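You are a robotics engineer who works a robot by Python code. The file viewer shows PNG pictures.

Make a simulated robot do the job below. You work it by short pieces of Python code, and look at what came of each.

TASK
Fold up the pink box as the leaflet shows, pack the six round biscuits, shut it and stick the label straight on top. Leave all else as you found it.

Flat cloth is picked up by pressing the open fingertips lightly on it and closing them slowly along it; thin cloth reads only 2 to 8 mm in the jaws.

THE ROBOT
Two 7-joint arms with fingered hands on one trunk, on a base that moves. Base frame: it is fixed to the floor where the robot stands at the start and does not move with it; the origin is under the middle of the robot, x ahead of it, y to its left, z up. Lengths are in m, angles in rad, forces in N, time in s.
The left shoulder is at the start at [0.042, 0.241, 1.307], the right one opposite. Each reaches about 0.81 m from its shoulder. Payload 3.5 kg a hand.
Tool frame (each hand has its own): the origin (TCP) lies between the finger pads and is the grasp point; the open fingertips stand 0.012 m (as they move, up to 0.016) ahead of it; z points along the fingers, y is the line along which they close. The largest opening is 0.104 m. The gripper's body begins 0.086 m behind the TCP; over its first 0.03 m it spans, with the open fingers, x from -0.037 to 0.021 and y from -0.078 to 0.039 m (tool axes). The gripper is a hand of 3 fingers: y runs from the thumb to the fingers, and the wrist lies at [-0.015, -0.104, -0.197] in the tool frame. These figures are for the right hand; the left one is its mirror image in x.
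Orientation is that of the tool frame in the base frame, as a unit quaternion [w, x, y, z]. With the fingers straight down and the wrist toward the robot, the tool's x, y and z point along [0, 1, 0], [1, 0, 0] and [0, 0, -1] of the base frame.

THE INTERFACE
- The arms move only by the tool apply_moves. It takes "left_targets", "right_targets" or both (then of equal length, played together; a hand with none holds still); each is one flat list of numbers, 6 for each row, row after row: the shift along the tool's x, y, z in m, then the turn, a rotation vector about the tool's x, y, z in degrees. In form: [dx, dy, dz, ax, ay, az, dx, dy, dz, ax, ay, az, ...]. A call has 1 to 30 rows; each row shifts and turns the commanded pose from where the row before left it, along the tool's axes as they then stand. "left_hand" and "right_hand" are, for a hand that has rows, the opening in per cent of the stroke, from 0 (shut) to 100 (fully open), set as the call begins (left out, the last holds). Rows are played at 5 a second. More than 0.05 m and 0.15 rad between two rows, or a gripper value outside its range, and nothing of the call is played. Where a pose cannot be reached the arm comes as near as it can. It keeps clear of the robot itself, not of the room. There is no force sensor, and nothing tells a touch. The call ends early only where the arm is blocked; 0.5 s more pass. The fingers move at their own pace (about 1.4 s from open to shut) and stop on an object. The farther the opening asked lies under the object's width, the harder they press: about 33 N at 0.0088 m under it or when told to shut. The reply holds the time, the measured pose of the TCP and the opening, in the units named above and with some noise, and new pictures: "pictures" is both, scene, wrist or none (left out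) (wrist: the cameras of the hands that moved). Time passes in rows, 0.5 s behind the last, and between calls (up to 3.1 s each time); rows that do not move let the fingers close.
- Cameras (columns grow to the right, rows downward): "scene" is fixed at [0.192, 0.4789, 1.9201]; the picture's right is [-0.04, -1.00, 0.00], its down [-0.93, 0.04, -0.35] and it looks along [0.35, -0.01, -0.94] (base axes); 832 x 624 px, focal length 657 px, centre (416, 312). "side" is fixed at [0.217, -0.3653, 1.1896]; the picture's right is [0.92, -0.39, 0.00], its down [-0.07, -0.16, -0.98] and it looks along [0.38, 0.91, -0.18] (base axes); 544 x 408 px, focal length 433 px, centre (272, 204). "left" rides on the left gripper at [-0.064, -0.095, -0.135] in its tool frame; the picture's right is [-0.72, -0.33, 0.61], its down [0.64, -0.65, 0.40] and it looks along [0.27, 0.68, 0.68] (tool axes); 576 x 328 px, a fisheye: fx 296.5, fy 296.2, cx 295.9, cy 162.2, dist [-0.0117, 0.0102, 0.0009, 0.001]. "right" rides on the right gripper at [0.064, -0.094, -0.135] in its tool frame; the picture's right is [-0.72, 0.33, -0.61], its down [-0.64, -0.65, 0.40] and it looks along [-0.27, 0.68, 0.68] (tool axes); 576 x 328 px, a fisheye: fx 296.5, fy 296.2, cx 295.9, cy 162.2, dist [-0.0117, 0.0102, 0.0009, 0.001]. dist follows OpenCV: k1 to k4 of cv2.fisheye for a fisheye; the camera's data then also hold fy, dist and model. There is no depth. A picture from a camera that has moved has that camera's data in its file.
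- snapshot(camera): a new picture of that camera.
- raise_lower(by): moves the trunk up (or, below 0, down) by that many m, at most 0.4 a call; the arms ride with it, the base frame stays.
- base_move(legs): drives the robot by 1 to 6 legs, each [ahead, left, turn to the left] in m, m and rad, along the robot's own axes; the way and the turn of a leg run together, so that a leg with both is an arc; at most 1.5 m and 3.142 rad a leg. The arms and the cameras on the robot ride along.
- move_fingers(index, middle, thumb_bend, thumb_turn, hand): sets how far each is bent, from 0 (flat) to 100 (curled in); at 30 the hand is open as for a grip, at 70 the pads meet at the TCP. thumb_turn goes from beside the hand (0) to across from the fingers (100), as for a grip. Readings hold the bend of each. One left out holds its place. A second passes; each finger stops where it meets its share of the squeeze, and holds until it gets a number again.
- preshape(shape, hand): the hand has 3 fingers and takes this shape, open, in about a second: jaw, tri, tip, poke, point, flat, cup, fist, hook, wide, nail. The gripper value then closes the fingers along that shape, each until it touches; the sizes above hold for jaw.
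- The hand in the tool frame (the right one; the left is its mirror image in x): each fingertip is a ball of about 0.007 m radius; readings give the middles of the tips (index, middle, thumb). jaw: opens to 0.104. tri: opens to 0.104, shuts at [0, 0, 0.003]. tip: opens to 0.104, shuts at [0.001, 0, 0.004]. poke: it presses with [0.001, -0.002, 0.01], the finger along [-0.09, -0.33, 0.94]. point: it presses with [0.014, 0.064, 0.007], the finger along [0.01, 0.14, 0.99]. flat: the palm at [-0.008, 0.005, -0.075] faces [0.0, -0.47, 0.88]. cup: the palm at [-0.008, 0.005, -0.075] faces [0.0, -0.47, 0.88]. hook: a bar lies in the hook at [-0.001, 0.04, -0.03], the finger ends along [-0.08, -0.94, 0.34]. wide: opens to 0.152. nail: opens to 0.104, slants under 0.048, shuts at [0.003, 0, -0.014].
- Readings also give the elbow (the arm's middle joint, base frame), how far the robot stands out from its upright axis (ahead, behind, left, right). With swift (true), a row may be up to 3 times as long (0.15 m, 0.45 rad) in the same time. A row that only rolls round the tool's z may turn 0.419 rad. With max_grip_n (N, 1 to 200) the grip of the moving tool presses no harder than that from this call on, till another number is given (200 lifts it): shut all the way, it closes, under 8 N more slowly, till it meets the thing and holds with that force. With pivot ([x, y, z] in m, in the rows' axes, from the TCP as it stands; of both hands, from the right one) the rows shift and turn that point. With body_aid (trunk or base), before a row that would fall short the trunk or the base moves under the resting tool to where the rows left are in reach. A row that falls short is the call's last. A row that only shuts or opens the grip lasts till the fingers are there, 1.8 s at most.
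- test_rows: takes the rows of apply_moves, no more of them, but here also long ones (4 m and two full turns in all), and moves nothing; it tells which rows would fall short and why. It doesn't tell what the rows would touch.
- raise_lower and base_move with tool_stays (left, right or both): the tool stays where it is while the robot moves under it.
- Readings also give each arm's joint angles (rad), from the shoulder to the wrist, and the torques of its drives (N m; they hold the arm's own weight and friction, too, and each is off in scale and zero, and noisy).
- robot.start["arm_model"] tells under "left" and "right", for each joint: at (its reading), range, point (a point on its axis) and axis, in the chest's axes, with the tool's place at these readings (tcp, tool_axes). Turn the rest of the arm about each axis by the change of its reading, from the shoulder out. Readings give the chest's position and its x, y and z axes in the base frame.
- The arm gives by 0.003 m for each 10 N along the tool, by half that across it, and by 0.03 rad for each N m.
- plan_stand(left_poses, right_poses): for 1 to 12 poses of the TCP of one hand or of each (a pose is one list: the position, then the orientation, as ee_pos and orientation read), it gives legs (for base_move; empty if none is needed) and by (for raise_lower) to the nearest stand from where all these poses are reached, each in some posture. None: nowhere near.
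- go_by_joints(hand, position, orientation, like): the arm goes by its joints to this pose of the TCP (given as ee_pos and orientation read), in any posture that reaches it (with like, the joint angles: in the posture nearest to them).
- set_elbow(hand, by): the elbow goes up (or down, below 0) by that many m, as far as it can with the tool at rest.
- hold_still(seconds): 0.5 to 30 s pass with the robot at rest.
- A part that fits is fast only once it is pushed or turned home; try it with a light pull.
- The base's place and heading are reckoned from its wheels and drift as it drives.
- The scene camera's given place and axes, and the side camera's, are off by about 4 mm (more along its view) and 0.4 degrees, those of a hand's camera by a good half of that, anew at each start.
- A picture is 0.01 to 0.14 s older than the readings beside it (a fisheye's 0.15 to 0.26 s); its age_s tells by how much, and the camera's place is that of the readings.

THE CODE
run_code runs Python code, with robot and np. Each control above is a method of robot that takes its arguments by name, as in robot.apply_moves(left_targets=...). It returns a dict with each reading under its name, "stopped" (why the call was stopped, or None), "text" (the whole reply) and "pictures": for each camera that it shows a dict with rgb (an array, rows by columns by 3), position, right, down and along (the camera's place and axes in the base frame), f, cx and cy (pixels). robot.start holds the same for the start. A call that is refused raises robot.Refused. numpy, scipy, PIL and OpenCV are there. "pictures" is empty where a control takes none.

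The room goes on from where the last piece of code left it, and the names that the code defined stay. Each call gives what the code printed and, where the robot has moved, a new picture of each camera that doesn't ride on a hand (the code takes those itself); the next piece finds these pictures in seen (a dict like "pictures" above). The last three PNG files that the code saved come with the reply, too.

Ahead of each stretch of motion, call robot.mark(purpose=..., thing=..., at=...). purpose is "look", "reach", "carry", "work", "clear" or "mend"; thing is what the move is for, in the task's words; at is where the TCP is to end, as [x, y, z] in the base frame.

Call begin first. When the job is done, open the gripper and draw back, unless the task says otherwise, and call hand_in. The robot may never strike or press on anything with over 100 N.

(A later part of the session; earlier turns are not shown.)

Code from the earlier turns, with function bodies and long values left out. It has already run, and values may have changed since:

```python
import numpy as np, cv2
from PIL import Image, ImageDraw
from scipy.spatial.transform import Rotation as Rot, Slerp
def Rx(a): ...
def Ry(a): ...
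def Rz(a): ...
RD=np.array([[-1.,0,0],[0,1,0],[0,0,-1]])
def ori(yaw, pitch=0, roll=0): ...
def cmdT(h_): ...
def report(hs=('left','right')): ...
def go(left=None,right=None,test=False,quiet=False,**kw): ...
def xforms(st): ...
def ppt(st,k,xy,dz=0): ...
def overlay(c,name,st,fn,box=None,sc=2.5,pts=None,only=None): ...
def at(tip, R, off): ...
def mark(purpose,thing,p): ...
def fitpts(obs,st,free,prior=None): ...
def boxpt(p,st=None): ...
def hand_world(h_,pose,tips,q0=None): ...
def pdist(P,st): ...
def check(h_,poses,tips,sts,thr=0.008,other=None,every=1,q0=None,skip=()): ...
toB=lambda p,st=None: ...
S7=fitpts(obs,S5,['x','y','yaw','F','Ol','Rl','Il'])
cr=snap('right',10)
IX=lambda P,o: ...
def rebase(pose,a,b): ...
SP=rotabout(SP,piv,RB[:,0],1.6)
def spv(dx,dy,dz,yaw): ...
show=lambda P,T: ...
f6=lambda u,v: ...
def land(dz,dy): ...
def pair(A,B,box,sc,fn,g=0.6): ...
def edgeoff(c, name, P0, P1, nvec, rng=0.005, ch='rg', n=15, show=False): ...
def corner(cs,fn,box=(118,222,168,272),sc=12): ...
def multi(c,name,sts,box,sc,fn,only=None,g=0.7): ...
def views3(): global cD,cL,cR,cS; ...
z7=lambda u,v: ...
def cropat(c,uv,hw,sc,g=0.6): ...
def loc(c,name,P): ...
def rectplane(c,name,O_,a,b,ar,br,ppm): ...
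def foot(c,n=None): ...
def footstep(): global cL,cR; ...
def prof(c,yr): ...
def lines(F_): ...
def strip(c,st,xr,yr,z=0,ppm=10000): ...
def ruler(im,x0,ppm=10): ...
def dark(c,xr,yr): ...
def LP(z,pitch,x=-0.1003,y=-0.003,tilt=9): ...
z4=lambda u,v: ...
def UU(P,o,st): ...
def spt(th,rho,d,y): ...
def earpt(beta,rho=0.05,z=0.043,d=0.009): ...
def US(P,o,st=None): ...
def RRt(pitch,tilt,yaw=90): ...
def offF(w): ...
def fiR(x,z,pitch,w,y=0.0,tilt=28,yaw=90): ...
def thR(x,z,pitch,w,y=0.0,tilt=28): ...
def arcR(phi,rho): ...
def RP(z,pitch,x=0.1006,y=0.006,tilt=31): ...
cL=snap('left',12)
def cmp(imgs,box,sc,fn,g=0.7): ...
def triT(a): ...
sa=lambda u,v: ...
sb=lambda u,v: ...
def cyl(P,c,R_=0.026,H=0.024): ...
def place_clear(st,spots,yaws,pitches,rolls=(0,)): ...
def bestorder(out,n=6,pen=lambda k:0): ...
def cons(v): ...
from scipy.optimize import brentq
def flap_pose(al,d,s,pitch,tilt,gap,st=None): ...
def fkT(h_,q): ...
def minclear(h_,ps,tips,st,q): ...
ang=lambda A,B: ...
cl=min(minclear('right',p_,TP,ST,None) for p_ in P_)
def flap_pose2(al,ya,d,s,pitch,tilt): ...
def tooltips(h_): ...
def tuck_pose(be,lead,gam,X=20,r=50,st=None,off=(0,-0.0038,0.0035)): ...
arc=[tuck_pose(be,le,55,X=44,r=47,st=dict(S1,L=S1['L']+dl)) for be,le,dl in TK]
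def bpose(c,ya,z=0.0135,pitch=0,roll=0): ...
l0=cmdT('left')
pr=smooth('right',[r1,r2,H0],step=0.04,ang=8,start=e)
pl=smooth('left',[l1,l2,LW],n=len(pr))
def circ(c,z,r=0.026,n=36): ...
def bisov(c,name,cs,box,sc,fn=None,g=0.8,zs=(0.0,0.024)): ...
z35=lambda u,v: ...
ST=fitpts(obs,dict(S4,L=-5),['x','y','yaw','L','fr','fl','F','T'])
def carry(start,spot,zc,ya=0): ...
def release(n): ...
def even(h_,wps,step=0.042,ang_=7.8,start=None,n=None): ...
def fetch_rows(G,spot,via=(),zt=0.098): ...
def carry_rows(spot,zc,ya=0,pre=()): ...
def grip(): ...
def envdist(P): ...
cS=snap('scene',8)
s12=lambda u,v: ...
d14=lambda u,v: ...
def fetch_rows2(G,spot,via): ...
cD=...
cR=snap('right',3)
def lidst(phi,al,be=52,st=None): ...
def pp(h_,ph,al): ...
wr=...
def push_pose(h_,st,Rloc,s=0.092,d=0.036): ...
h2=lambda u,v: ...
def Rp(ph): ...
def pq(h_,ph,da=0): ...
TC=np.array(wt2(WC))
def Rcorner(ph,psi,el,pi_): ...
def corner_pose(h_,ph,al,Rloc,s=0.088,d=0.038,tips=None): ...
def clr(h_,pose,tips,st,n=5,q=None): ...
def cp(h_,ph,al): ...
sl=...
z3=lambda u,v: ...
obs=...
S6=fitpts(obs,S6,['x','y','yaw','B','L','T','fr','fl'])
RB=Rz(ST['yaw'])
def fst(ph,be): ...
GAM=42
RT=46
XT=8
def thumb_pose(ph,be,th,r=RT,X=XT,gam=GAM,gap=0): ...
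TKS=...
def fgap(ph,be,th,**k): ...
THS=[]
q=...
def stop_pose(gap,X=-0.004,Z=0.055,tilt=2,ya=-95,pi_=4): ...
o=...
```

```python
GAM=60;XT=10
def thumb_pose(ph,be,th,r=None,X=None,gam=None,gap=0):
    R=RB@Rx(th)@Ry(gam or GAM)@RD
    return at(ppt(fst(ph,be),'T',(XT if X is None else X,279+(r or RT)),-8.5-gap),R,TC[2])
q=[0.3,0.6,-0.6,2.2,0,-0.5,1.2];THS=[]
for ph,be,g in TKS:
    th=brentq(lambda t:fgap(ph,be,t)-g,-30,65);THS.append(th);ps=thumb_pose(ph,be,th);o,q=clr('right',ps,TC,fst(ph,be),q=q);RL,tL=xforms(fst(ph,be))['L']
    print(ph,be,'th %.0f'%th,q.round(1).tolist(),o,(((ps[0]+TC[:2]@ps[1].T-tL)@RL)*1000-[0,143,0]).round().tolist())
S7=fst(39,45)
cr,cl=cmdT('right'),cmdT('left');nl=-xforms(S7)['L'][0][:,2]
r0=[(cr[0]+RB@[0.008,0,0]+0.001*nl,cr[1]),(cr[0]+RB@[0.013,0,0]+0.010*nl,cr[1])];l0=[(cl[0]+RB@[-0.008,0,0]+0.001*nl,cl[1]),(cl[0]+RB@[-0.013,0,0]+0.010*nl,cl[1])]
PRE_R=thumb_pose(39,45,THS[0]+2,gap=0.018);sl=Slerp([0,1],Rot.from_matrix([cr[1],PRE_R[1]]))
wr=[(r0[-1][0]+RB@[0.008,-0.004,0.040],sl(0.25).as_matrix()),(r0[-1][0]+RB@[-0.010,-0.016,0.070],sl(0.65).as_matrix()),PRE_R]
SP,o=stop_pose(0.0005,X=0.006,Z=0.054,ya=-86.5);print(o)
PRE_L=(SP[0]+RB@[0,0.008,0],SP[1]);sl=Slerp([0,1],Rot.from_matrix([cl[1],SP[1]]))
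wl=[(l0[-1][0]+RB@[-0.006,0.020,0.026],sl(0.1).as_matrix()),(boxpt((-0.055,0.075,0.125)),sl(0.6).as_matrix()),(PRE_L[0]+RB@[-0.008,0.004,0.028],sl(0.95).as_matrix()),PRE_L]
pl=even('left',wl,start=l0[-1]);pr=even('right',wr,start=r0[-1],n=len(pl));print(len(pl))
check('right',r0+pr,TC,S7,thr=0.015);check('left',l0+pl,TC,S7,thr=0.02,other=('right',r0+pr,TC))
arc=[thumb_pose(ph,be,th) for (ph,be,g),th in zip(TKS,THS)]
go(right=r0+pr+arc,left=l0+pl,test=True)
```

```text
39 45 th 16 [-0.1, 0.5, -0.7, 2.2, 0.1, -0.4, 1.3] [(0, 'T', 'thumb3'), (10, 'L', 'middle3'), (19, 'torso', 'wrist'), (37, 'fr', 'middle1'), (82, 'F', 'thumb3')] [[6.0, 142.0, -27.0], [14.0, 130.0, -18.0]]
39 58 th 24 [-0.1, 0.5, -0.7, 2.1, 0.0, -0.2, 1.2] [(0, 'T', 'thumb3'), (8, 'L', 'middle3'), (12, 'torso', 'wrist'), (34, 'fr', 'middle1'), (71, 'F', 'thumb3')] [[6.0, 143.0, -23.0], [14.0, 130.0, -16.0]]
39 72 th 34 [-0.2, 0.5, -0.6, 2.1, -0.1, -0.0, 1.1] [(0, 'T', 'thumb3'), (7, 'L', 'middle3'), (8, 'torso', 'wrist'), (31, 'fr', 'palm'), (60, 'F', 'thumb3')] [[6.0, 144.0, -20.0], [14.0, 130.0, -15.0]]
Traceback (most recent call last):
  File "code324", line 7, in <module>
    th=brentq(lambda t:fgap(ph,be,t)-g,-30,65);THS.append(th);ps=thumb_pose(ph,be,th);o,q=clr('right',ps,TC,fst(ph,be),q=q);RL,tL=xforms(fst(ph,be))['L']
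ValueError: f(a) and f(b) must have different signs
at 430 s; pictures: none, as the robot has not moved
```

```python
RT=43;GAM=56
TKS=[(39,45,0.010),(39,58,0.008),(39,72,0.006),(38.5,86,0.004),(38,100,0.003),(36,112,0.0015),(31,112,0.0),(26,112,-0.001)]
q=[0.3,0.6,-0.6,2.2,0,-0.5,1.2];THS=[]
for ph,be,g in TKS:
    th=brentq(lambda t:fgap(ph,be,t)-g,-30,52);THS.append(th);ps=thumb_pose(ph,be,th);o,q=clr('right',ps,TC,fst(ph,be),q=q);RL,tL=xforms(fst(ph,be))['L']
    print(ph,be,'th %.0f'%th,q.round(1).tolist(),o,(((ps[0]+TC[:2]@ps[1].T-tL)@RL)*1000-[0,143,0]).round().tolist())
S7=fst(39,45)
cr,cl=cmdT('right'),cmdT('left');nl=-xforms(S7)['L'][0][:,2]
r0=[(cr[0]+RB@[0.008,0,0]+0.001*nl,cr[1]),(cr[0]+RB@[0.013,0,0]+0.010*nl,cr[1])];l0=[(cl[0]+RB@[-0.008,0,0]+0.001*nl,cl[1]),(cl[0]+RB@[-0.013,0,0]+0.010*nl,cl[1])]
PRE_R=thumb_pose(39,45,THS[0]+2,gap=0.018);sl=Slerp([0,1],Rot.from_matrix([cr[1],PRE_R[1]]))
wr=[(r0[-1][0]+RB@[0.008,-0.004,0.040],sl(0.25).as_matrix()),(r0[-1][0]+RB@[-0.010,-0.016,0.070],sl(0.65).as_matrix()),PRE_R]
SP,o=stop_pose(0.0005,X=0.006,Z=0.054,ya=-86.5);print(o)
PRE_L=(SP[0]+RB@[0,0.008,0],SP[1]);sl=Slerp([0,1],Rot.from_matrix([cl[1],SP[1]]))
wl=[(l0[-1][0]+RB@[-0.006,0.020,0.026],sl(0.1).as_matrix()),(boxpt((-0.055,0.075,0.125)),sl(0.6).as_matrix()),(PRE_L[0]+RB@[-0.008,0.004,0.028],sl(0.95).as_matrix()),PRE_L]
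pl=even('left',wl,start=l0[-1]);pr=even('right',wr,start=r0[-1],n=len(pl));print(len(pl))
check('right',r0+pr,TC,S7,thr=0.015);check('left',l0+pl,TC,S7,thr=0.02,other=('right',r0+pr,TC))
arc=[thumb_pose(ph,be,th) for (ph,be,g),th in zip(TKS,THS)]
go(right=r0+pr+arc,left=l0+pl,test=True)
```

```text
39 45 th 13 [-0.0, 0.5, -0.7, 2.2, 0.1, -0.6, 1.3] [(0, 'T', 'thumb3'), (10, 'L', 'middle3'), (20, 'torso', 'wrist'), (40, 'fr', 'middle1'), (82, 'F', 'thumb3')] [[6.0, 137.0, -27.0], [15.0, 126.0, -18.0]]
39 58 th 20 [-0.1, 0.5, -0.7, 2.2, 0.0, -0.4, 1.2] [(0, 'T', 'thumb3'), (8, 'L', 'middle3'), (12, 'torso', 'wrist'), (36, 'fr', 'middle1'), (72, 'F', 'thumb3')] [[6.0, 138.0, -23.0], [15.0, 125.0, -16.0]]
39 72 th 26 [-0.1, 0.5, -0.7, 2.1, -0.1, -0.3, 1.2] [(0, 'T', 'thumb3'), (6, 'L', 'middle3'), (7, 'torso', 'wrist'), (31, 'fr', 'palm'), (61, 'F', 'thumb3')] [[6.0, 136.0, -20.0], [15.0, 122.0, -14.0]]
38.5 86 th 30 [-0.2, 0.4, -0.6, 2.1, -0.1, -0.2, 1.1] [(0, 'T', 'thumb3'), (4, 'L', 'middle3'), (8, 'torso', 'wrist'), (24, 'fr', 'palm'), (51, 'F', 'thumb3')] [[6.0, 129.0, -17.0], [15.0, 116.0, -12.0]]
38 100 th 32 [-0.2, 0.4, -0.6, 2.0, -0.1, -0.1, 1.1] [(0, 'T', 'thumb3'), (3, 'L', 'middle3'), (13, 'torso', 'forearm'), (15, 'fr', 'palm'), (42, 'F', 'thumb3')] [[6.0, 120.0, -16.0], [15.0, 106.0, -11.0]]
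36 112 th 30 [-0.1, 0.4, -0.6, 2.0, -0.1, -0.1, 1.1] [(0, 'T', 'thumb3'), (2, 'L', 'middle3'), (7, 'fr', 'palm'), (19, 'torso', 'forearm'), (35, 'F', 'thumb3')] [[6.0, 106.0, -15.0], [15.0, 93.0, -10.0]]
31 112 th 32 [-0.2, 0.4, -0.6, 1.9, -0.1, -0.0, 1.1] [(0, 'L', 'palm'), (0, 'T', 'thumb3'), (6, 'fr', 'palm'), (14, 'torso', 'forearm'), (23, 'F', 'thumb3')] [[6.0, 104.0, -14.0], [15.0, 91.0, -8.0]]
26 112 th 36 [-0.2, 0.4, -0.6, 1.9, -0.1, 0.1, 1.0] [(-1, 'L', 'palm'), (-1, 'T', 'palm'), (5, 'fr', 'palm'), (10, 'torso', 'forearm'), (11, 'F', 'thumb3')] [[6.0, 102.0, -14.0], [15.0, 90.0, -7.0]]
[('index2', np.float64(0.9), 48, 74), ('index2', np.float64(1.5), 47, 66), ('index3', np.float64(2.0), 47, 66), ('index3', np.float64(2.6), 42, 58), ('index3', np.float64(3.1), 37, 51), ('thumb2', np.float64(0.5), -36, 66), ('thumb3', np.float64(1.0), -36, 66), ('thumb3', np.float64(2.9), -30, 57)]
8
0   L/index3 -4, T/index2 13, fr/thumb3 2, Or/thumb3 14, Rr/thumb3 14
1   L/index3 5, fr/thumb3 7
2   fr/thumb3 12
3   L/thumb3 14, fr/thumb3 12
4   L/thumb3 8, T/thumb3 13, fr/thumb3 10
5   L/thumb3 10, T/thumb3 11
6   
7   
8   T/thumb3 11
9  [-0.0, 0.5, -0.7, 2.2, 0.1, -0.6, 1.2] L/middle3 12, T/thumb3 0
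0   L/index3 -4, T/index2 13, eFl/thumb3 19, fl/thumb3 3, Ol/thumb3 14, Rl/thumb3 14, Il/thumb3 16
1   L/index3 5, fl/thumb3 8
2   L/thumb3 18, fl/thumb3 18
3   L/thumb3 20, fl/thumb3 20
4   L/thumb3 18, fl/thumb3 18
5   L/thumb3 20, fl/thumb3 20
6   
7   B/thumb3 20, L/thumb3 20
8   B/thumb3 17, L/thumb3 17
9  [0.9, 0.2, -1.0, 1.0, 1.4, -1.0, -1.1] B/thumb2 7, L/thumb2 7
every row is in reach
left fingertips at the last pose, as now bent (base frame): [[0.535, 0.643, 0.966], [0.552, 0.648, 0.966], [0.521, 0.706, 0.961]]
right fingertips at the last pose, as now bent (base frame): [[0.424, 0.646, 1.044], [0.434, 0.639, 1.032], [0.378, 0.63, 1.003]]
at 430 s; pictures: scene, side
```

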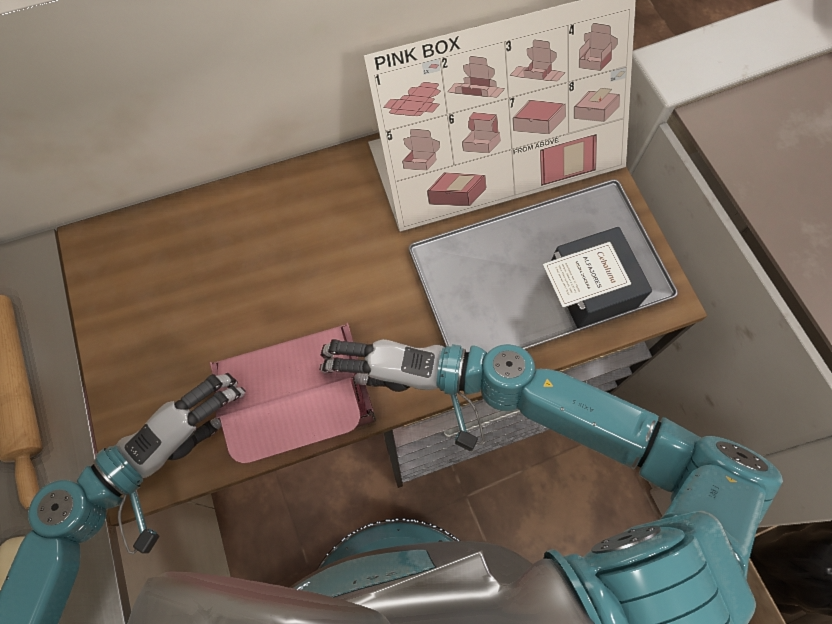

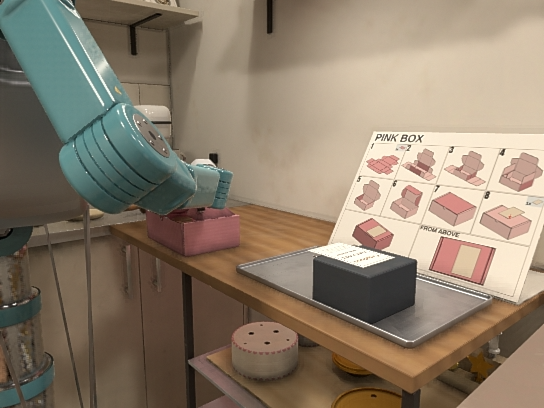

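```python
GAM=46;XT=22
q=[0.3,0.6,-0.6,2.2,0,-0.5,1.2];THS=[]
for ph,be,g in TKS:
    th=brentq(lambda t:fgap(ph,be,t)-g,-30,52);THS.append(th);ps=thumb_pose(ph,be,th);o,q=clr('right',ps,TC,fst(ph,be),q=q);RL,tL=xforms(fst(ph,be))['L']
    nm,P,r,_,_=hand_world('right',ps,TC);m=np.array([x=='palm' for x in nm]);D=pdist(P[m],fst(ph,be))
    print(ph,be,'th %.0f'%th,q.round(1).tolist(),o[:4],'palm',round(min((d-r[m]).min() for d in D.values())*1000))
PRE_R=thumb_pose(39,45,THS[0]+2,gap=24);sl=Slerp([0,1],Rot.from_matrix([cr[1],PRE_R[1]]))
wr=[(r0[-1][0]+RB@[0.014,-0.002,0.040],sl(0.25).as_matrix()),(r0[-1][0]+RB@[-0.002,-0.014,0.076],sl(0.65).as_matrix()),PRE_R]
SP,o=stop_pose(0.0005,X=0.014,Z=0.054,ya=-86.5)
PRE_L=(SP[0]+RB@[0,0.008,0],SP[1]);sl=Slerp([0,1],Rot.from_matrix([cl[1],SP[1]]))
wl=[(l0[-1][0]+RB@[-0.008,0.022,0.028],sl(0.1).as_matrix()),(boxpt((-0.055,0.078,0.128)),sl(0.6).as_matrix()),(PRE_L[0]+RB@[-0.008,0.004,0.028],sl(0.95).as_matrix()),PRE_L]
pl=even('left',wl,start=l0[-1],step=0.035);pr=even('right',wr,start=r0[-1],n=len(pl));print(len(pl))
check('right',pr,TC,S7,thr=0.02);check('left',pl,TC,S7,thr=0.02,other=('right',pr,TC))
arc=[thumb_pose(ph,be,th) for (ph,be,g),th in zip(TKS,THS)]
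go(right=r0+pr+arc,left=l0+pl,test=True)
```

```text
39 45 th 12 [0.0, 0.5, -0.7, 2.3, 0.0, -0.9, 1.3] [(0, 'T', 'thumb3'), (10, 'L', 'middle3'), (14, 'torso', 'wrist'), (43, 'fr', 'middle1')] palm 49
39 58 th 19 [-0.1, 0.5, -0.7, 2.3, -0.1, -0.7, 1.3] [(0, 'T', 'thumb3'), (1, 'torso', 'wrist'), (8, 'L', 'middle3'), (40, 'fr', 'middle1')] palm 45
39 72 th 26 [-0.1, 0.5, -0.7, 2.2, -0.3, -0.5, 1.3] [(-6, 'torso', 'wrist'), (0, 'T', 'thumb3'), (6, 'L', 'middle3'), (37, 'fr', 'middle1')] palm 39
38.5 86 th 30 [-0.2, 0.5, -0.7, 2.2, -0.3, -0.4, 1.3] [(-7, 'torso', 'wrist'), (0, 'T', 'thumb3'), (4, 'L', 'middle3'), (31, 'fr', 'middle1')] palm 31
38 100 th 31 [-0.2, 0.4, -0.7, 2.1, -0.4, -0.3, 1.3] [(-2, 'torso', 'wrist'), (0, 'T', 'thumb3'), (3, 'L', 'middle3'), (25, 'fr', 'middle1')] palm 23
36 112 th 29 [-0.1, 0.4, -0.7, 2.1, -0.3, -0.3, 1.3] [(0, 'T', 'thumb3'), (2, 'L', 'middle3'), (6, 'torso', 'forearm'), (19, 'fr', 'palm')] palm 14
31 112 th 32 [-0.2, 0.4, -0.6, 2.0, -0.4, -0.2, 1.2] [(0, 'L', 'middle3'), (0, 'T', 'thumb3'), (0, 'torso', 'forearm'), (18, 'fr', 'palm')] palm 12
26 112 th 35 [-0.3, 0.3, -0.6, 2.0, -0.5, -0.1, 1.2] [(-6, 'torso', 'forearm'), (-1, 'L', 'middle3'), (0, 'T', 'thumb3'), (12, 'F', 'thumb3')] palm 11
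8
0   fr/thumb3 16
1   L/thumb3 20, fr/thumb3 19
2   L/thumb3 15, T/thumb3 20, fr/thumb3 16
3   L/thumb3 17
4   
5   
6   
7  [0.1, 0.5, -0.7, 2.4, 0.0, -0.9, 1.3] torso/wrist 8
0   L/thumb3 19, fl/thumb3 19
1   
2   
3   
4   
5   
6   B/thumb3 17, L/thumb3 17
7  [0.9, 0.2, -1.1, 1.0, 1.4, -1.0, -1.1] B/thumb2 7, L/thumb2 7
every row is in reach
left fingertips at the last pose, as now bent (base frame): [[0.537, 0.635, 0.966], [0.554, 0.64, 0.966], [0.524, 0.698, 0.961]]
right fingertips at the last pose, as now bent (base frame): [[0.428, 0.635, 1.043], [0.438, 0.625, 1.033], [0.381, 0.619, 1.003]]
at 430 s; pictures: scene, side
```

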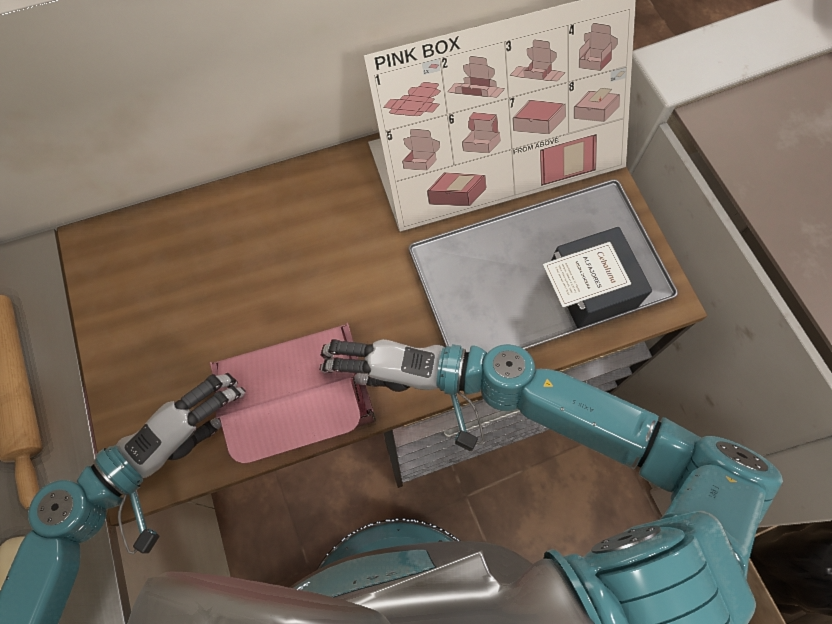

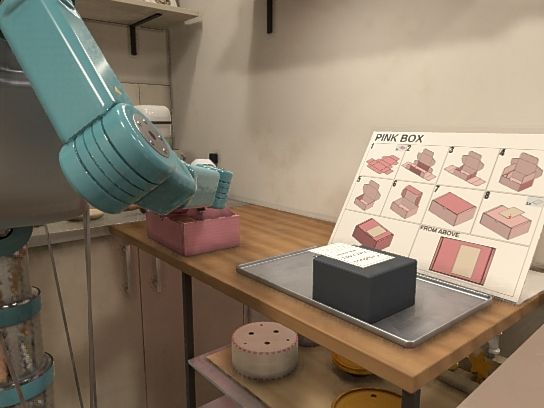

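```python
mark('clear','pink box: lid corners',r0[-1][0])
cSa=cS;go(right=r0,left=l0)
views3()
multi(cS,'scene',[None,S7],(160,300,410,485),3.5,'a.png')
ims=[np.array(overlay(cR,'right',S7,None,(0,0,576,328),2)),np.array(overlay(cL,'left',S7,None,(0,0,576,328),2))];Image.fromarray(np.vstack(ims)).save('b.png')
```

```text
left tcp [-39.3 -71.9 129.9] err [-0.6  0.1  0.5] rot [-0.1  0.1 -0.1] w 0.0479 wide [52.0, 51.0, 51.0, 100.0]
   tips [[-16.4, -67.0, 150.2], [-22.8, -51.5, 150.5], [-56.0, -80.8, 103.8]] q [0.08, 0.7, -0.48, 1.77, 2.21, -0.62, -1.6] elb [-358.0, -399.0, 230.0]
right tcp [151.5 -79.9 131. ] err [ 0.9 -0.3  1.6] rot [-0.2  0.2  0.3] w 0.0477 wide [53.0, 51.0, 51.0, 100.0]
   tips [[130.5, -73.5, 151.3], [137.5, -58.2, 151.3], [167.2, -90.1, 105.0]] q [0.13, 0.8, -0.7, 1.87, -0.68, 0.35, 1.35] elb [510.0, -391.0, 248.0]
at 431 s; pictures: scene, side, a.png, b.png
```

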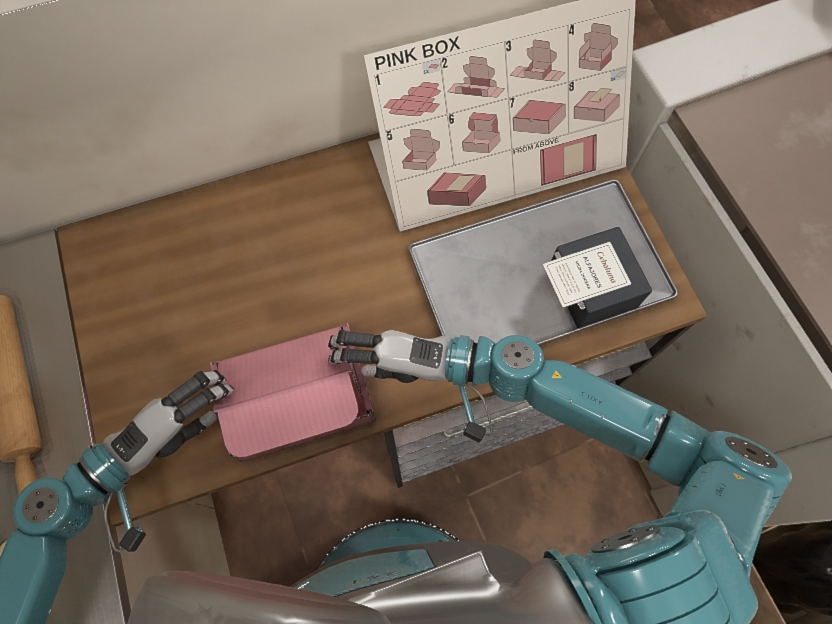

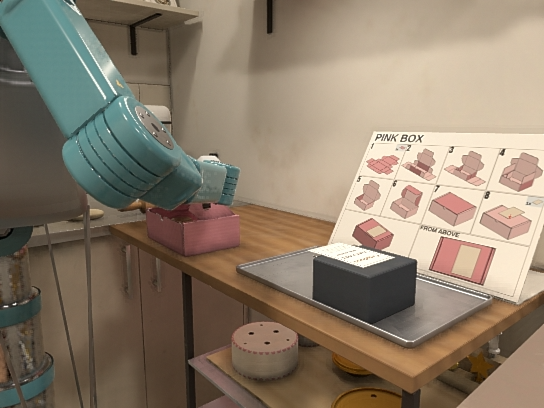

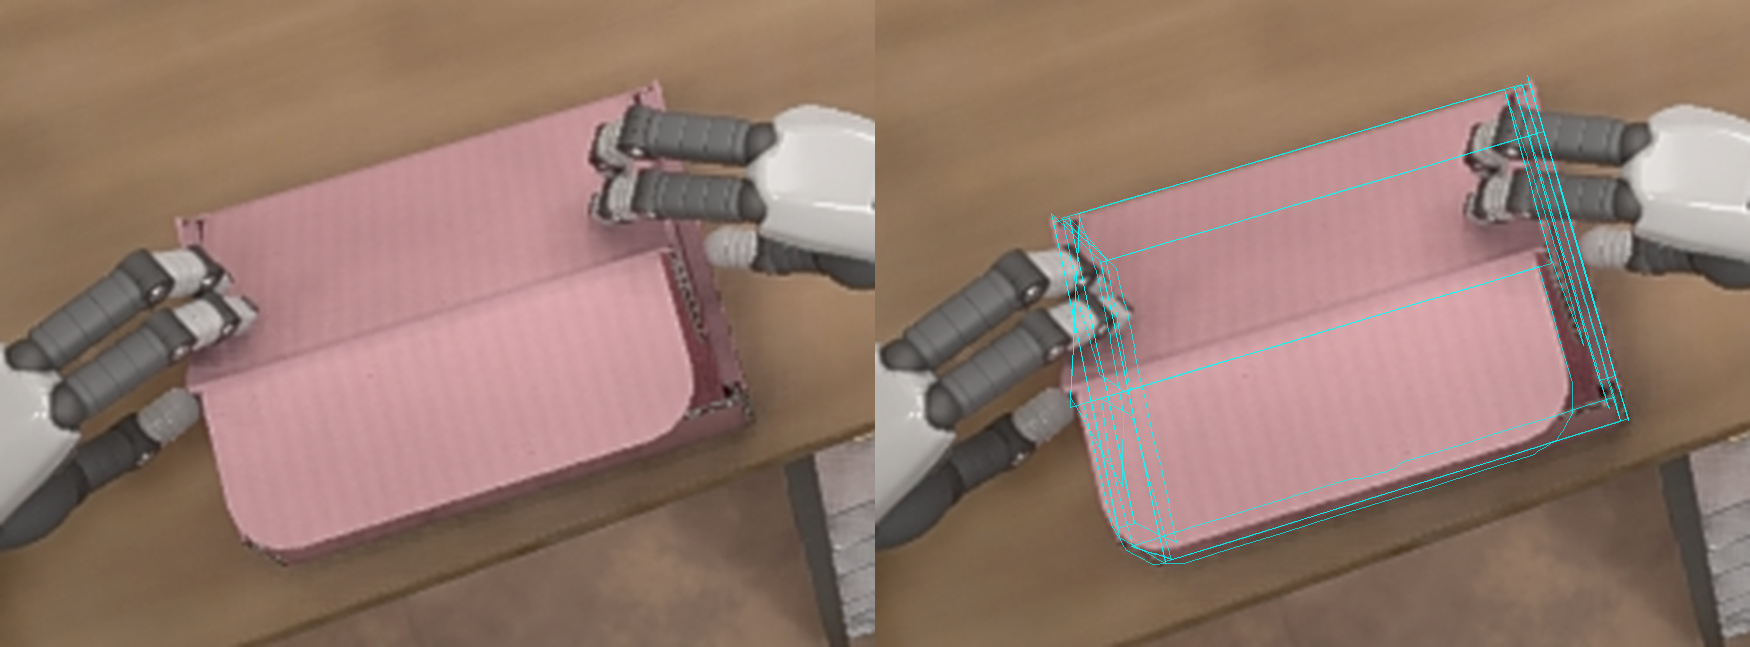

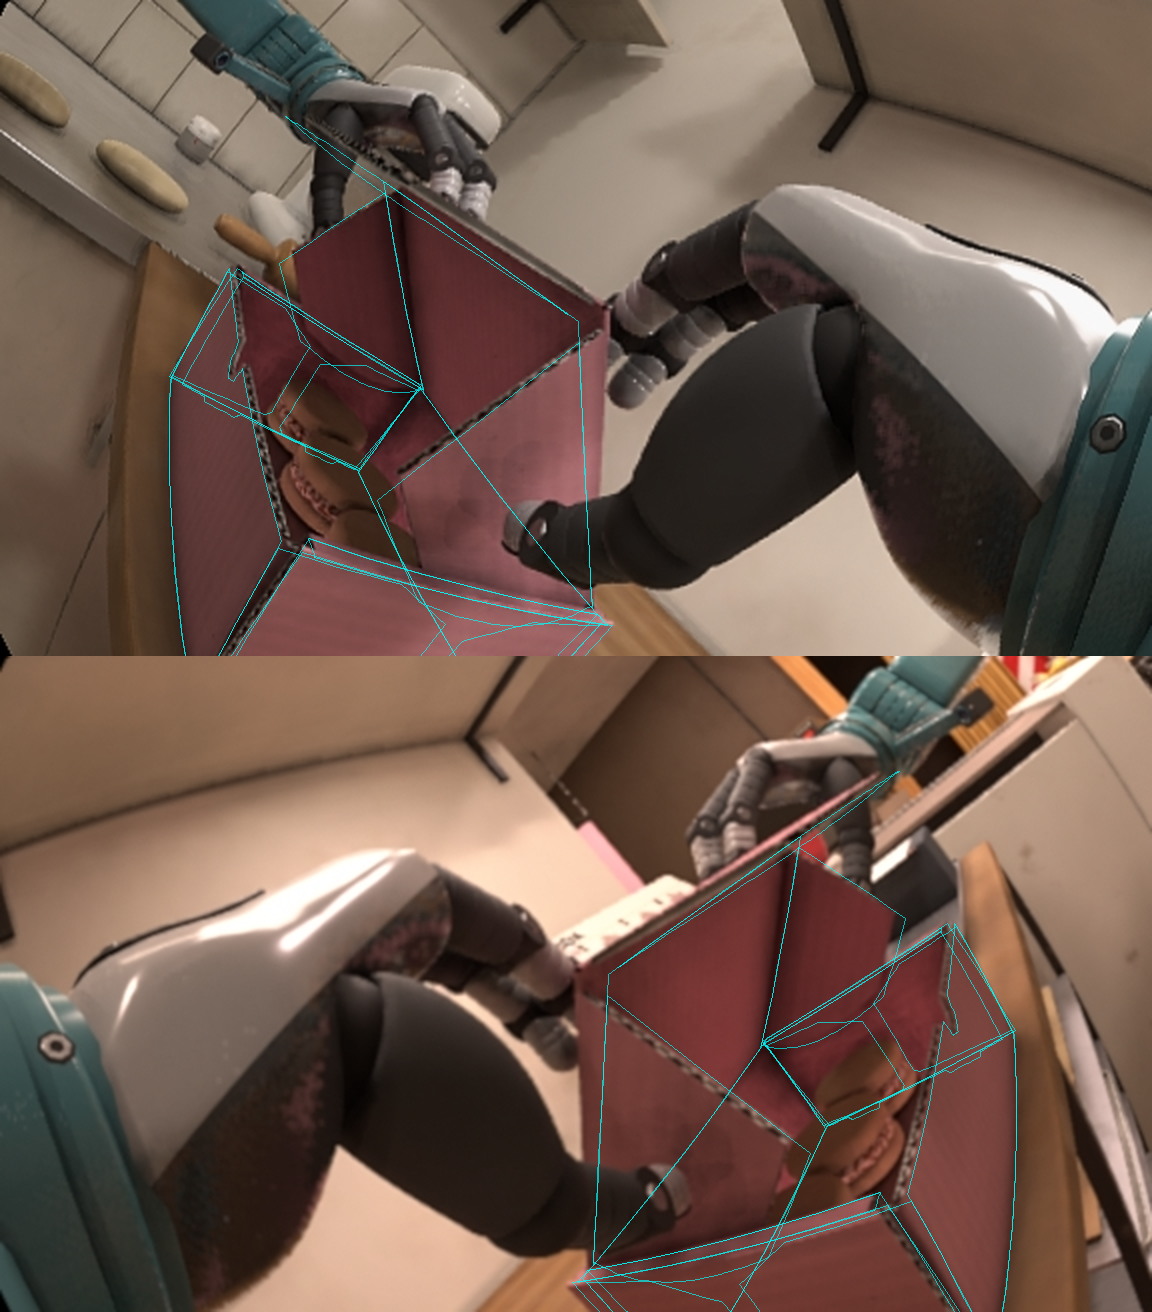

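```python
z35=lambda u,v:(160+u/3.5-.5,300+v/3.5-.5)
obs=[(cS,'scene','L',(-93,279),z35(187,392)),(cS,'scene','L',(93,279),z35(672,247)),(cS,'scene','T',(-66,346.5),z35(305,548)),(cS,'scene','T',(66,346.5),z35(645,443)),(cR,'right','L',(93,279),h2(608,306)),(cL,'left','L',(-93,279),h2(577,965-656))]
S7=fitpts(obs,fst(43,46),['L','T']);print('phi',180-S7['B']-S7['L'])
PH1=180-S7['B']-S7['L']
TKS=[(PH1,47,0.010),(PH1-2,58,0.008),(40,72,0.006),(39,86,0.004),(38,100,0.003),(36,112,0.0015),(31,112,0.0),(26,112,-0.001)]
THS=[brentq(lambda t:fgap(ph,be,t)-g,-30,52) for ph,be,g in TKS];print(np.round(THS))
arc=[thumb_pose(ph,be,th) for (ph,be,g),th in zip(TKS,THS)]
PRE_R=thumb_pose(PH1,46,THS[0],gap=14);sl=Slerp([0,1],Rot.from_matrix([cr[1],PRE_R[1]]))
wr=[(r0[-1][0]+RB@[0.016,0.002,0.040],sl(0.25).as_matrix()),(r0[-1][0]+RB@[0.002,-0.010,0.076],sl(0.65).as_matrix()),PRE_R]
pr=even('right',wr,step=0.03)+[arc[0],arc[1]]
check('right',pr,TC,S7,thr=0.02,other=('left',cmdT('left'),TC))
```

```text
{'L': 45.4, 'T': 53.2} res [-0.2 -1.1 -0.4 -1.2 -0.4 -1.1  1.7 -1.8 -0.3  3.1  0.8  0. ]
phi 43.00000000000001
[ 9. 17. 25. 29. 31. 29. 32. 35.]
0   L/index3 16, fr/thumb3 17
1   
2   L/thumb3 19, fr/thumb3 18
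3   L/thumb3 15, T/thumb3 19, fr/thumb3 19
4   L/thumb3 19
5   
6   
7   
8   T/thumb3 19
9   L/middle3 10, T/thumb3 5
10  [-0.0, 0.5, -0.7, 2.3, -0.1, -0.7, 1.2] L/middle3 4, T/thumb3 -8, torso/wrist 7
at 431 s; pictures: none, as the robot has not moved
```

```python
mark('reach','pink box: tuck of the lid',arc[1][0])
go(right=pr)
views3();S8=fst(41,58);print((tooltips('right')*1000).round(1))
multi(cS,'scene',[None,S8],(160,300,410,485),3.5,'a.png')
ims=[np.array(overlay(cR,'right',S8,None,(0,0,576,328),2)),np.array(overlay(cL,'left',S8,None,(0,0,576,328),2))];Image.fromarray(np.vstack(ims)).save('b.png')
multi(cD,'side',[None,S8],(110,130,280,280),5,'c.png')
```

```text
right tcp [  79.5 -114.5  171.8] err [-0.  -1.8  2.5] rot [0.1 0.2 0. ] w 0.048 wide [52.0, 51.0, 50.0, 100.0]
   tips [[74.2, -85.8, 182.6], [85.7, -82.3, 171.0], [75.0, -145.3, 161.3]] q [0.44, 0.77, -1.24, 2.31, -0.35, -0.84, 1.91] elb [495.0, -336.0, 259.0]
[[  5.7  30.4   3.3]
 [-11.   30.7   3.6]
 [  1.7 -32.7   2.9]]
at 434 s; pictures: scene, side, a.png, b.png, c.png
```

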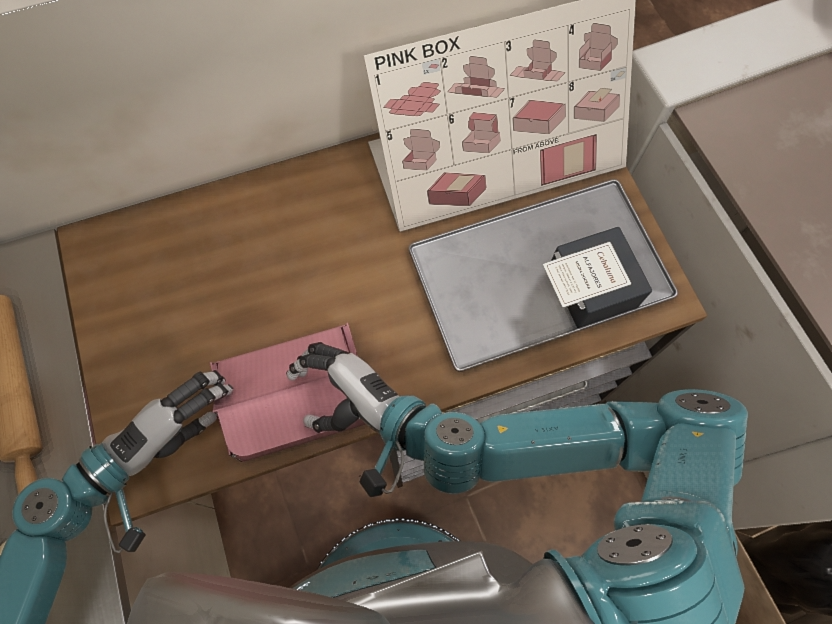

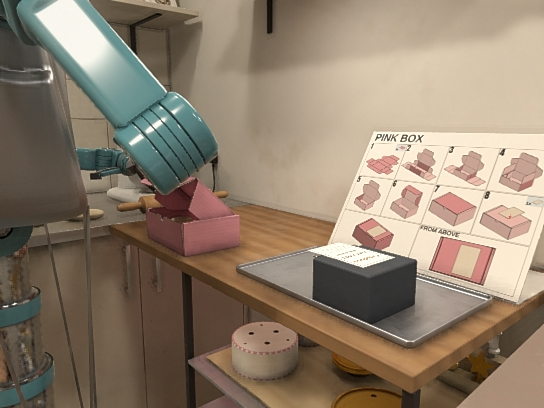

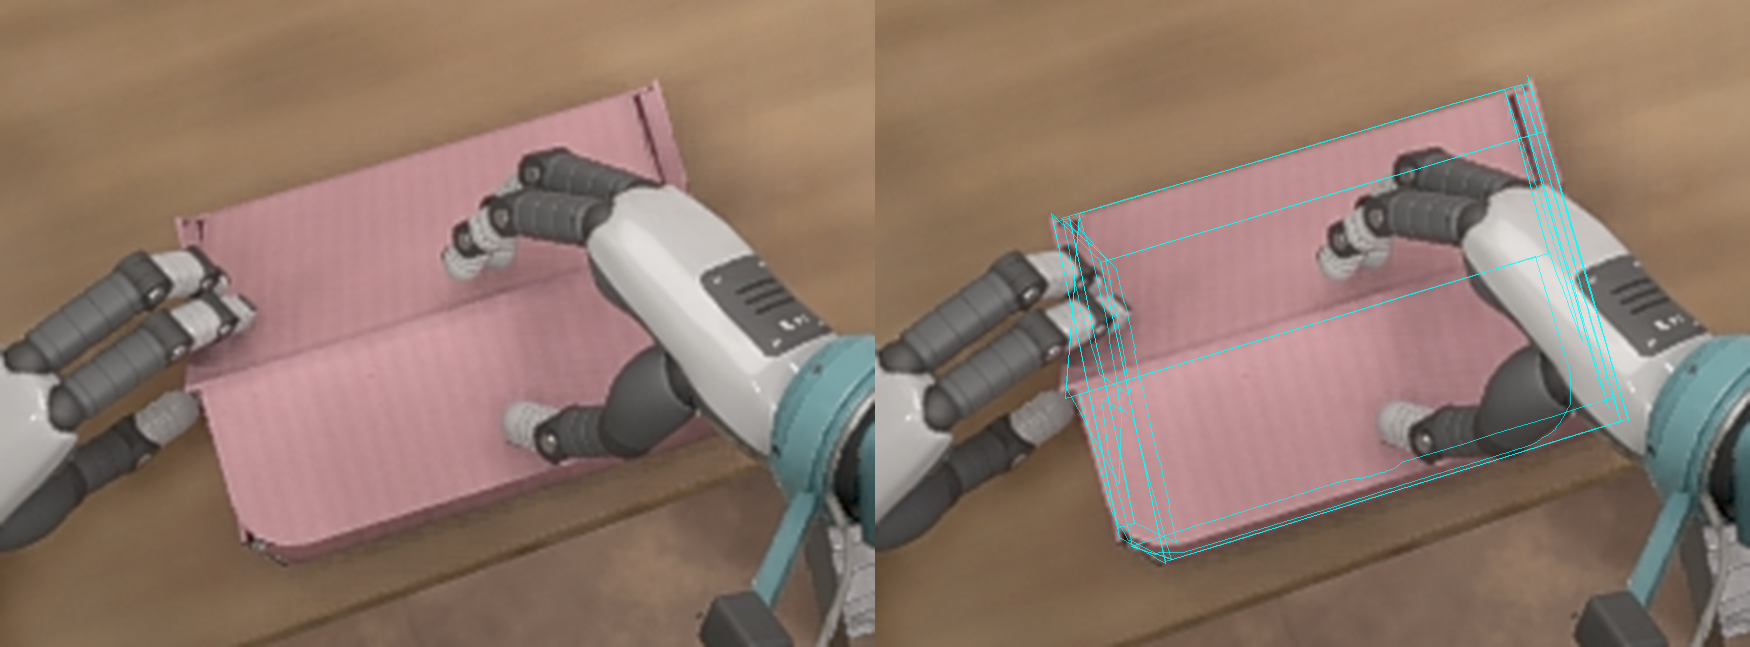

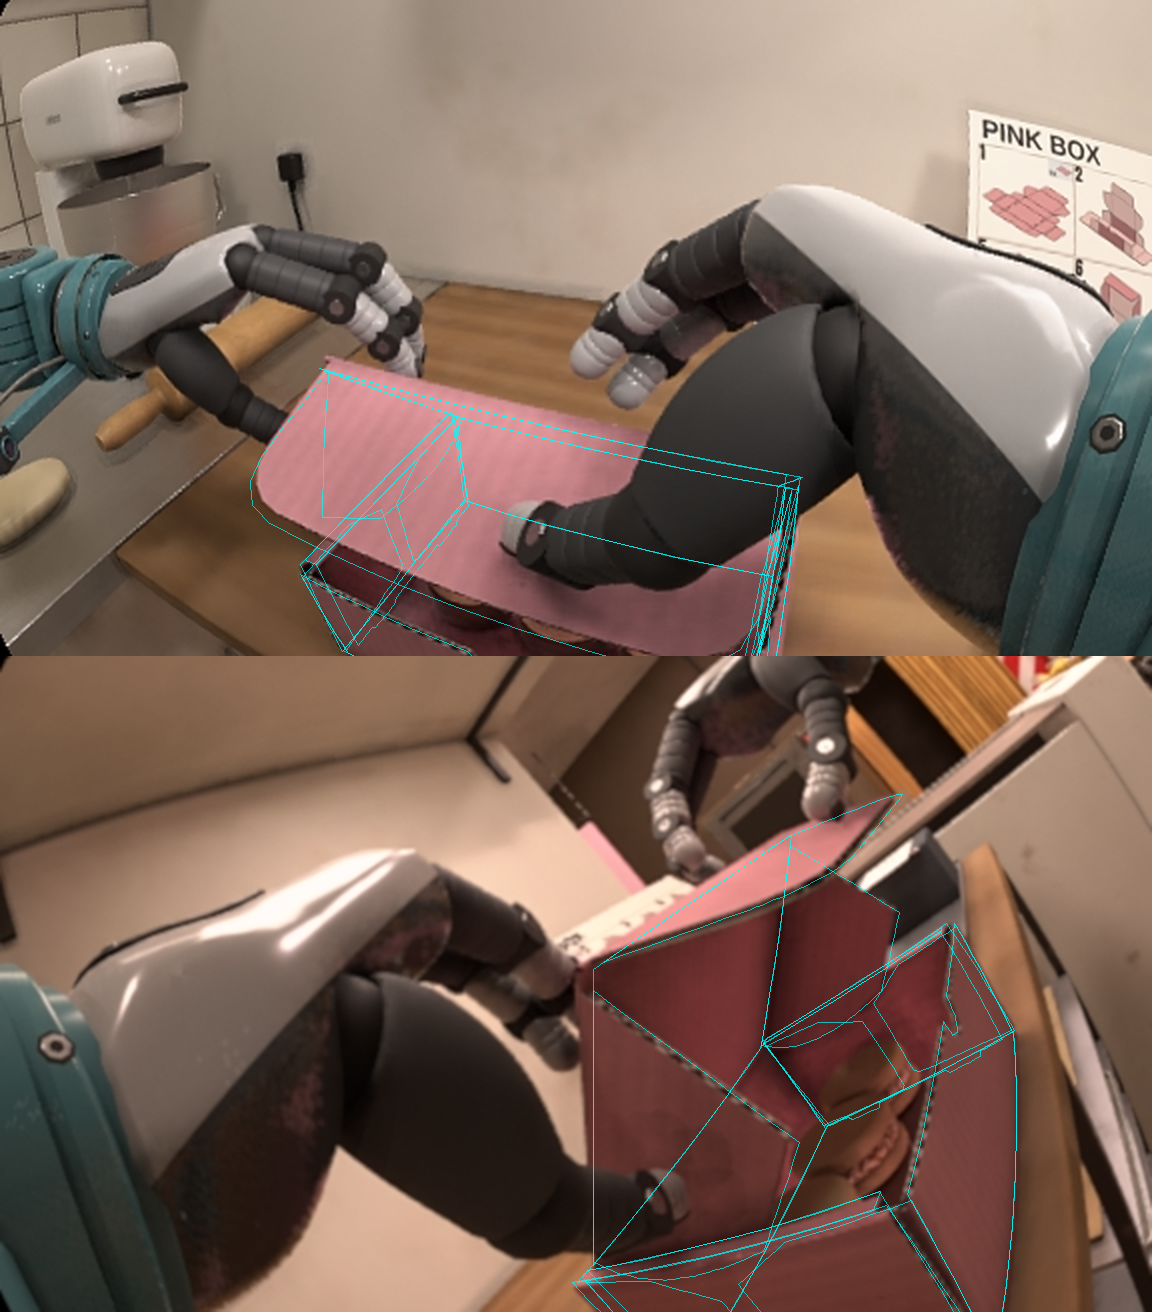

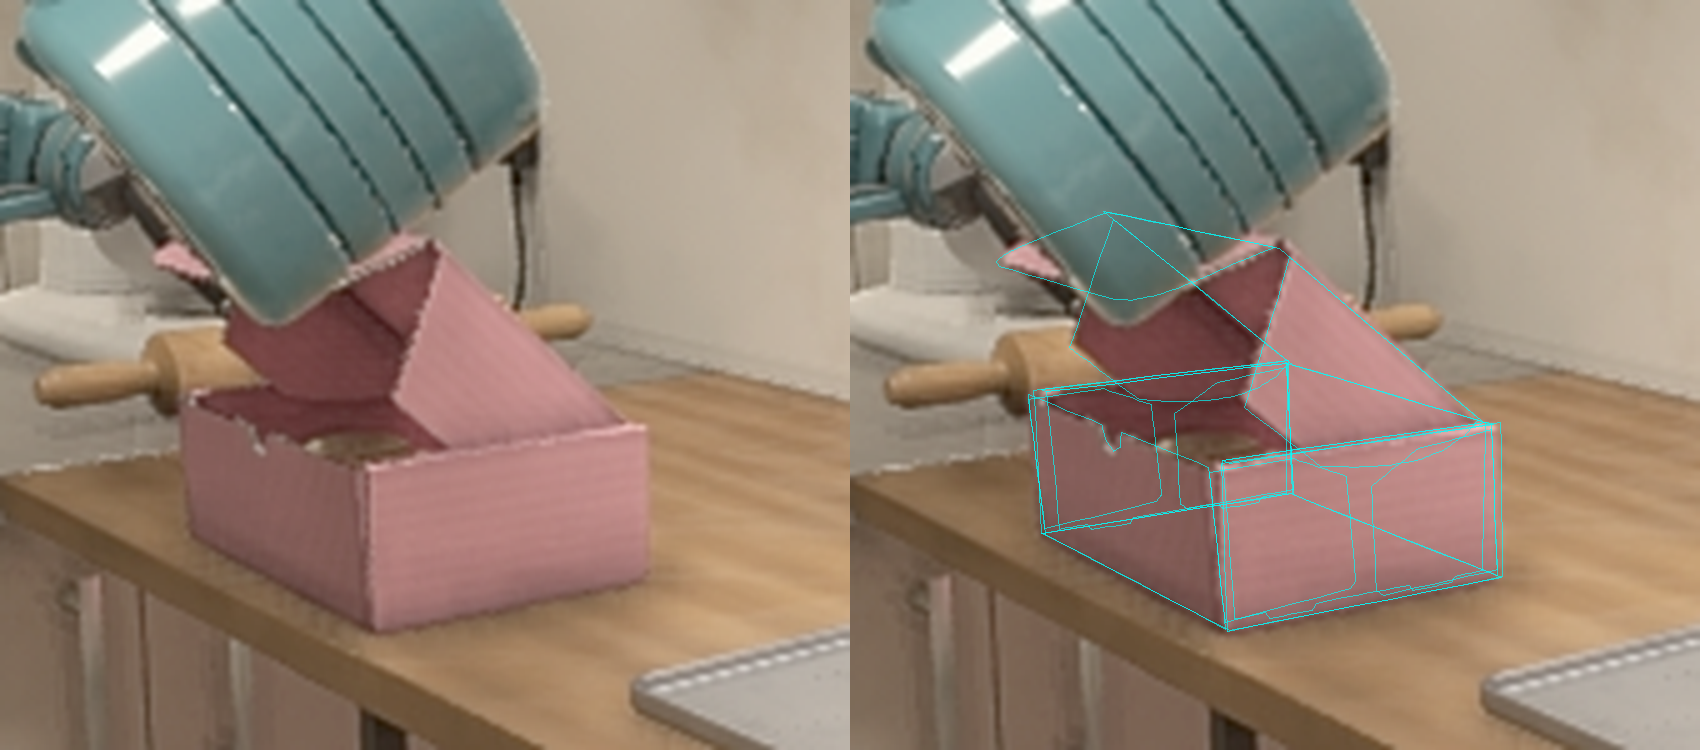

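```python
import inspect
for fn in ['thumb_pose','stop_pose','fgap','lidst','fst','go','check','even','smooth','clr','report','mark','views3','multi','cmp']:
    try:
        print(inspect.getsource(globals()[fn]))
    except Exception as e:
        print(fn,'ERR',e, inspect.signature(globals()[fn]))
print(TKS,THS,len(arc),len(pl))
report()
```

```text
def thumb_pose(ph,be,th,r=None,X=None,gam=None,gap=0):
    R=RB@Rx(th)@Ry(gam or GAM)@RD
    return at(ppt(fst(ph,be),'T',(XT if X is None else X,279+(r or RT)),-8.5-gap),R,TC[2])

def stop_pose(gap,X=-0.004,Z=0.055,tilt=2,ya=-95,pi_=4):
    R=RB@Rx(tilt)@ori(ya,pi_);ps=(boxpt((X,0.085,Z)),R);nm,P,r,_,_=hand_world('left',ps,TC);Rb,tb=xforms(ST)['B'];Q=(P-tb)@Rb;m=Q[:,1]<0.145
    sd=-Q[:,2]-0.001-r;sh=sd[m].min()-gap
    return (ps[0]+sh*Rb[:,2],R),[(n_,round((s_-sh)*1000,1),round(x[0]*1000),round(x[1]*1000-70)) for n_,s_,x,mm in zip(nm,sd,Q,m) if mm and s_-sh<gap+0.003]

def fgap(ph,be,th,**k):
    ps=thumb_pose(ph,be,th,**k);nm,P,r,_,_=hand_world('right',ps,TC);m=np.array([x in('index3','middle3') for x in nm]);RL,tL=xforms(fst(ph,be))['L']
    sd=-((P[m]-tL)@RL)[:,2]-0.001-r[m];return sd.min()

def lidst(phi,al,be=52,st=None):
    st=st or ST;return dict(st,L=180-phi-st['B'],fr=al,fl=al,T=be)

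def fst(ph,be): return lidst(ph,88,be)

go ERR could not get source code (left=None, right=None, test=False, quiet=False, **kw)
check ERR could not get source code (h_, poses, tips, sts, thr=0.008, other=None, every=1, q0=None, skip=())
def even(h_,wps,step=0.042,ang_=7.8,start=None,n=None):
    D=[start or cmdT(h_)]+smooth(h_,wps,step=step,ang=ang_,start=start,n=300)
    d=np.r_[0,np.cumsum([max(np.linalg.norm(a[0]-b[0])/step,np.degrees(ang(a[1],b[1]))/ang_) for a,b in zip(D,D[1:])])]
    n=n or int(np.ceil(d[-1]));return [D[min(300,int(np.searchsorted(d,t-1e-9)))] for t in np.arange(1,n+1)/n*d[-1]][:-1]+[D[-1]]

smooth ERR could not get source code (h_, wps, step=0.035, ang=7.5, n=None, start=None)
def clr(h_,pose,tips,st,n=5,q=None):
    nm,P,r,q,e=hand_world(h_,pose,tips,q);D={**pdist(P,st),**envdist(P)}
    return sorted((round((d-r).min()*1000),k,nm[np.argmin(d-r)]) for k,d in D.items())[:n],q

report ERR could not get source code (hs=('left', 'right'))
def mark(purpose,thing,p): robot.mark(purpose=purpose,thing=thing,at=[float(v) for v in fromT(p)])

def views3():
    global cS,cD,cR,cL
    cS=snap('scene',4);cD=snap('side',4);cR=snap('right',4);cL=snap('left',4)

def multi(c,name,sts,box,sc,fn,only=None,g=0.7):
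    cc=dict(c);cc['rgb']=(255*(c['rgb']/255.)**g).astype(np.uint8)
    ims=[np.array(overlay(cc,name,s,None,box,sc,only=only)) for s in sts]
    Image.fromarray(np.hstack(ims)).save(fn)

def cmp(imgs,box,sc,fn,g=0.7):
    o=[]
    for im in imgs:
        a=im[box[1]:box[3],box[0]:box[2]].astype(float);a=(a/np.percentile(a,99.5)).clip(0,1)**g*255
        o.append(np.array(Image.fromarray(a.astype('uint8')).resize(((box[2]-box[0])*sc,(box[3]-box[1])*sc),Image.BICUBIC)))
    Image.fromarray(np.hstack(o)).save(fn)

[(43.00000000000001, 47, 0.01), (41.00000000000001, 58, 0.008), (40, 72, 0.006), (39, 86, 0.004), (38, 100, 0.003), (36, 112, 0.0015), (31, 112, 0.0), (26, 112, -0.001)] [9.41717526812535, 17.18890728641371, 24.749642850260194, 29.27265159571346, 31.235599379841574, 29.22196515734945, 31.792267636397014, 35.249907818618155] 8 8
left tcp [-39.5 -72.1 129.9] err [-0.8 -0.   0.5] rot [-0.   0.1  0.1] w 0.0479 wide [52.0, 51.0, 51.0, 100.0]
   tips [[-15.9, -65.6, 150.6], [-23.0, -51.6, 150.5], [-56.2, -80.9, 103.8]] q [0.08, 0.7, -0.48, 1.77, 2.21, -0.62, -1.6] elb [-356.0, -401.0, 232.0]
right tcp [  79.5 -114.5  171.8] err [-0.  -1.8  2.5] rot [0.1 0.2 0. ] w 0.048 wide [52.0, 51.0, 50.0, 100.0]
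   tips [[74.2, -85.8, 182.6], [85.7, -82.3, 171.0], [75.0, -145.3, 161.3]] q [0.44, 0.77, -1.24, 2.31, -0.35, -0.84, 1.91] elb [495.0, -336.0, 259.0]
at 434 s; pictures: none, as the robot has not moved
```

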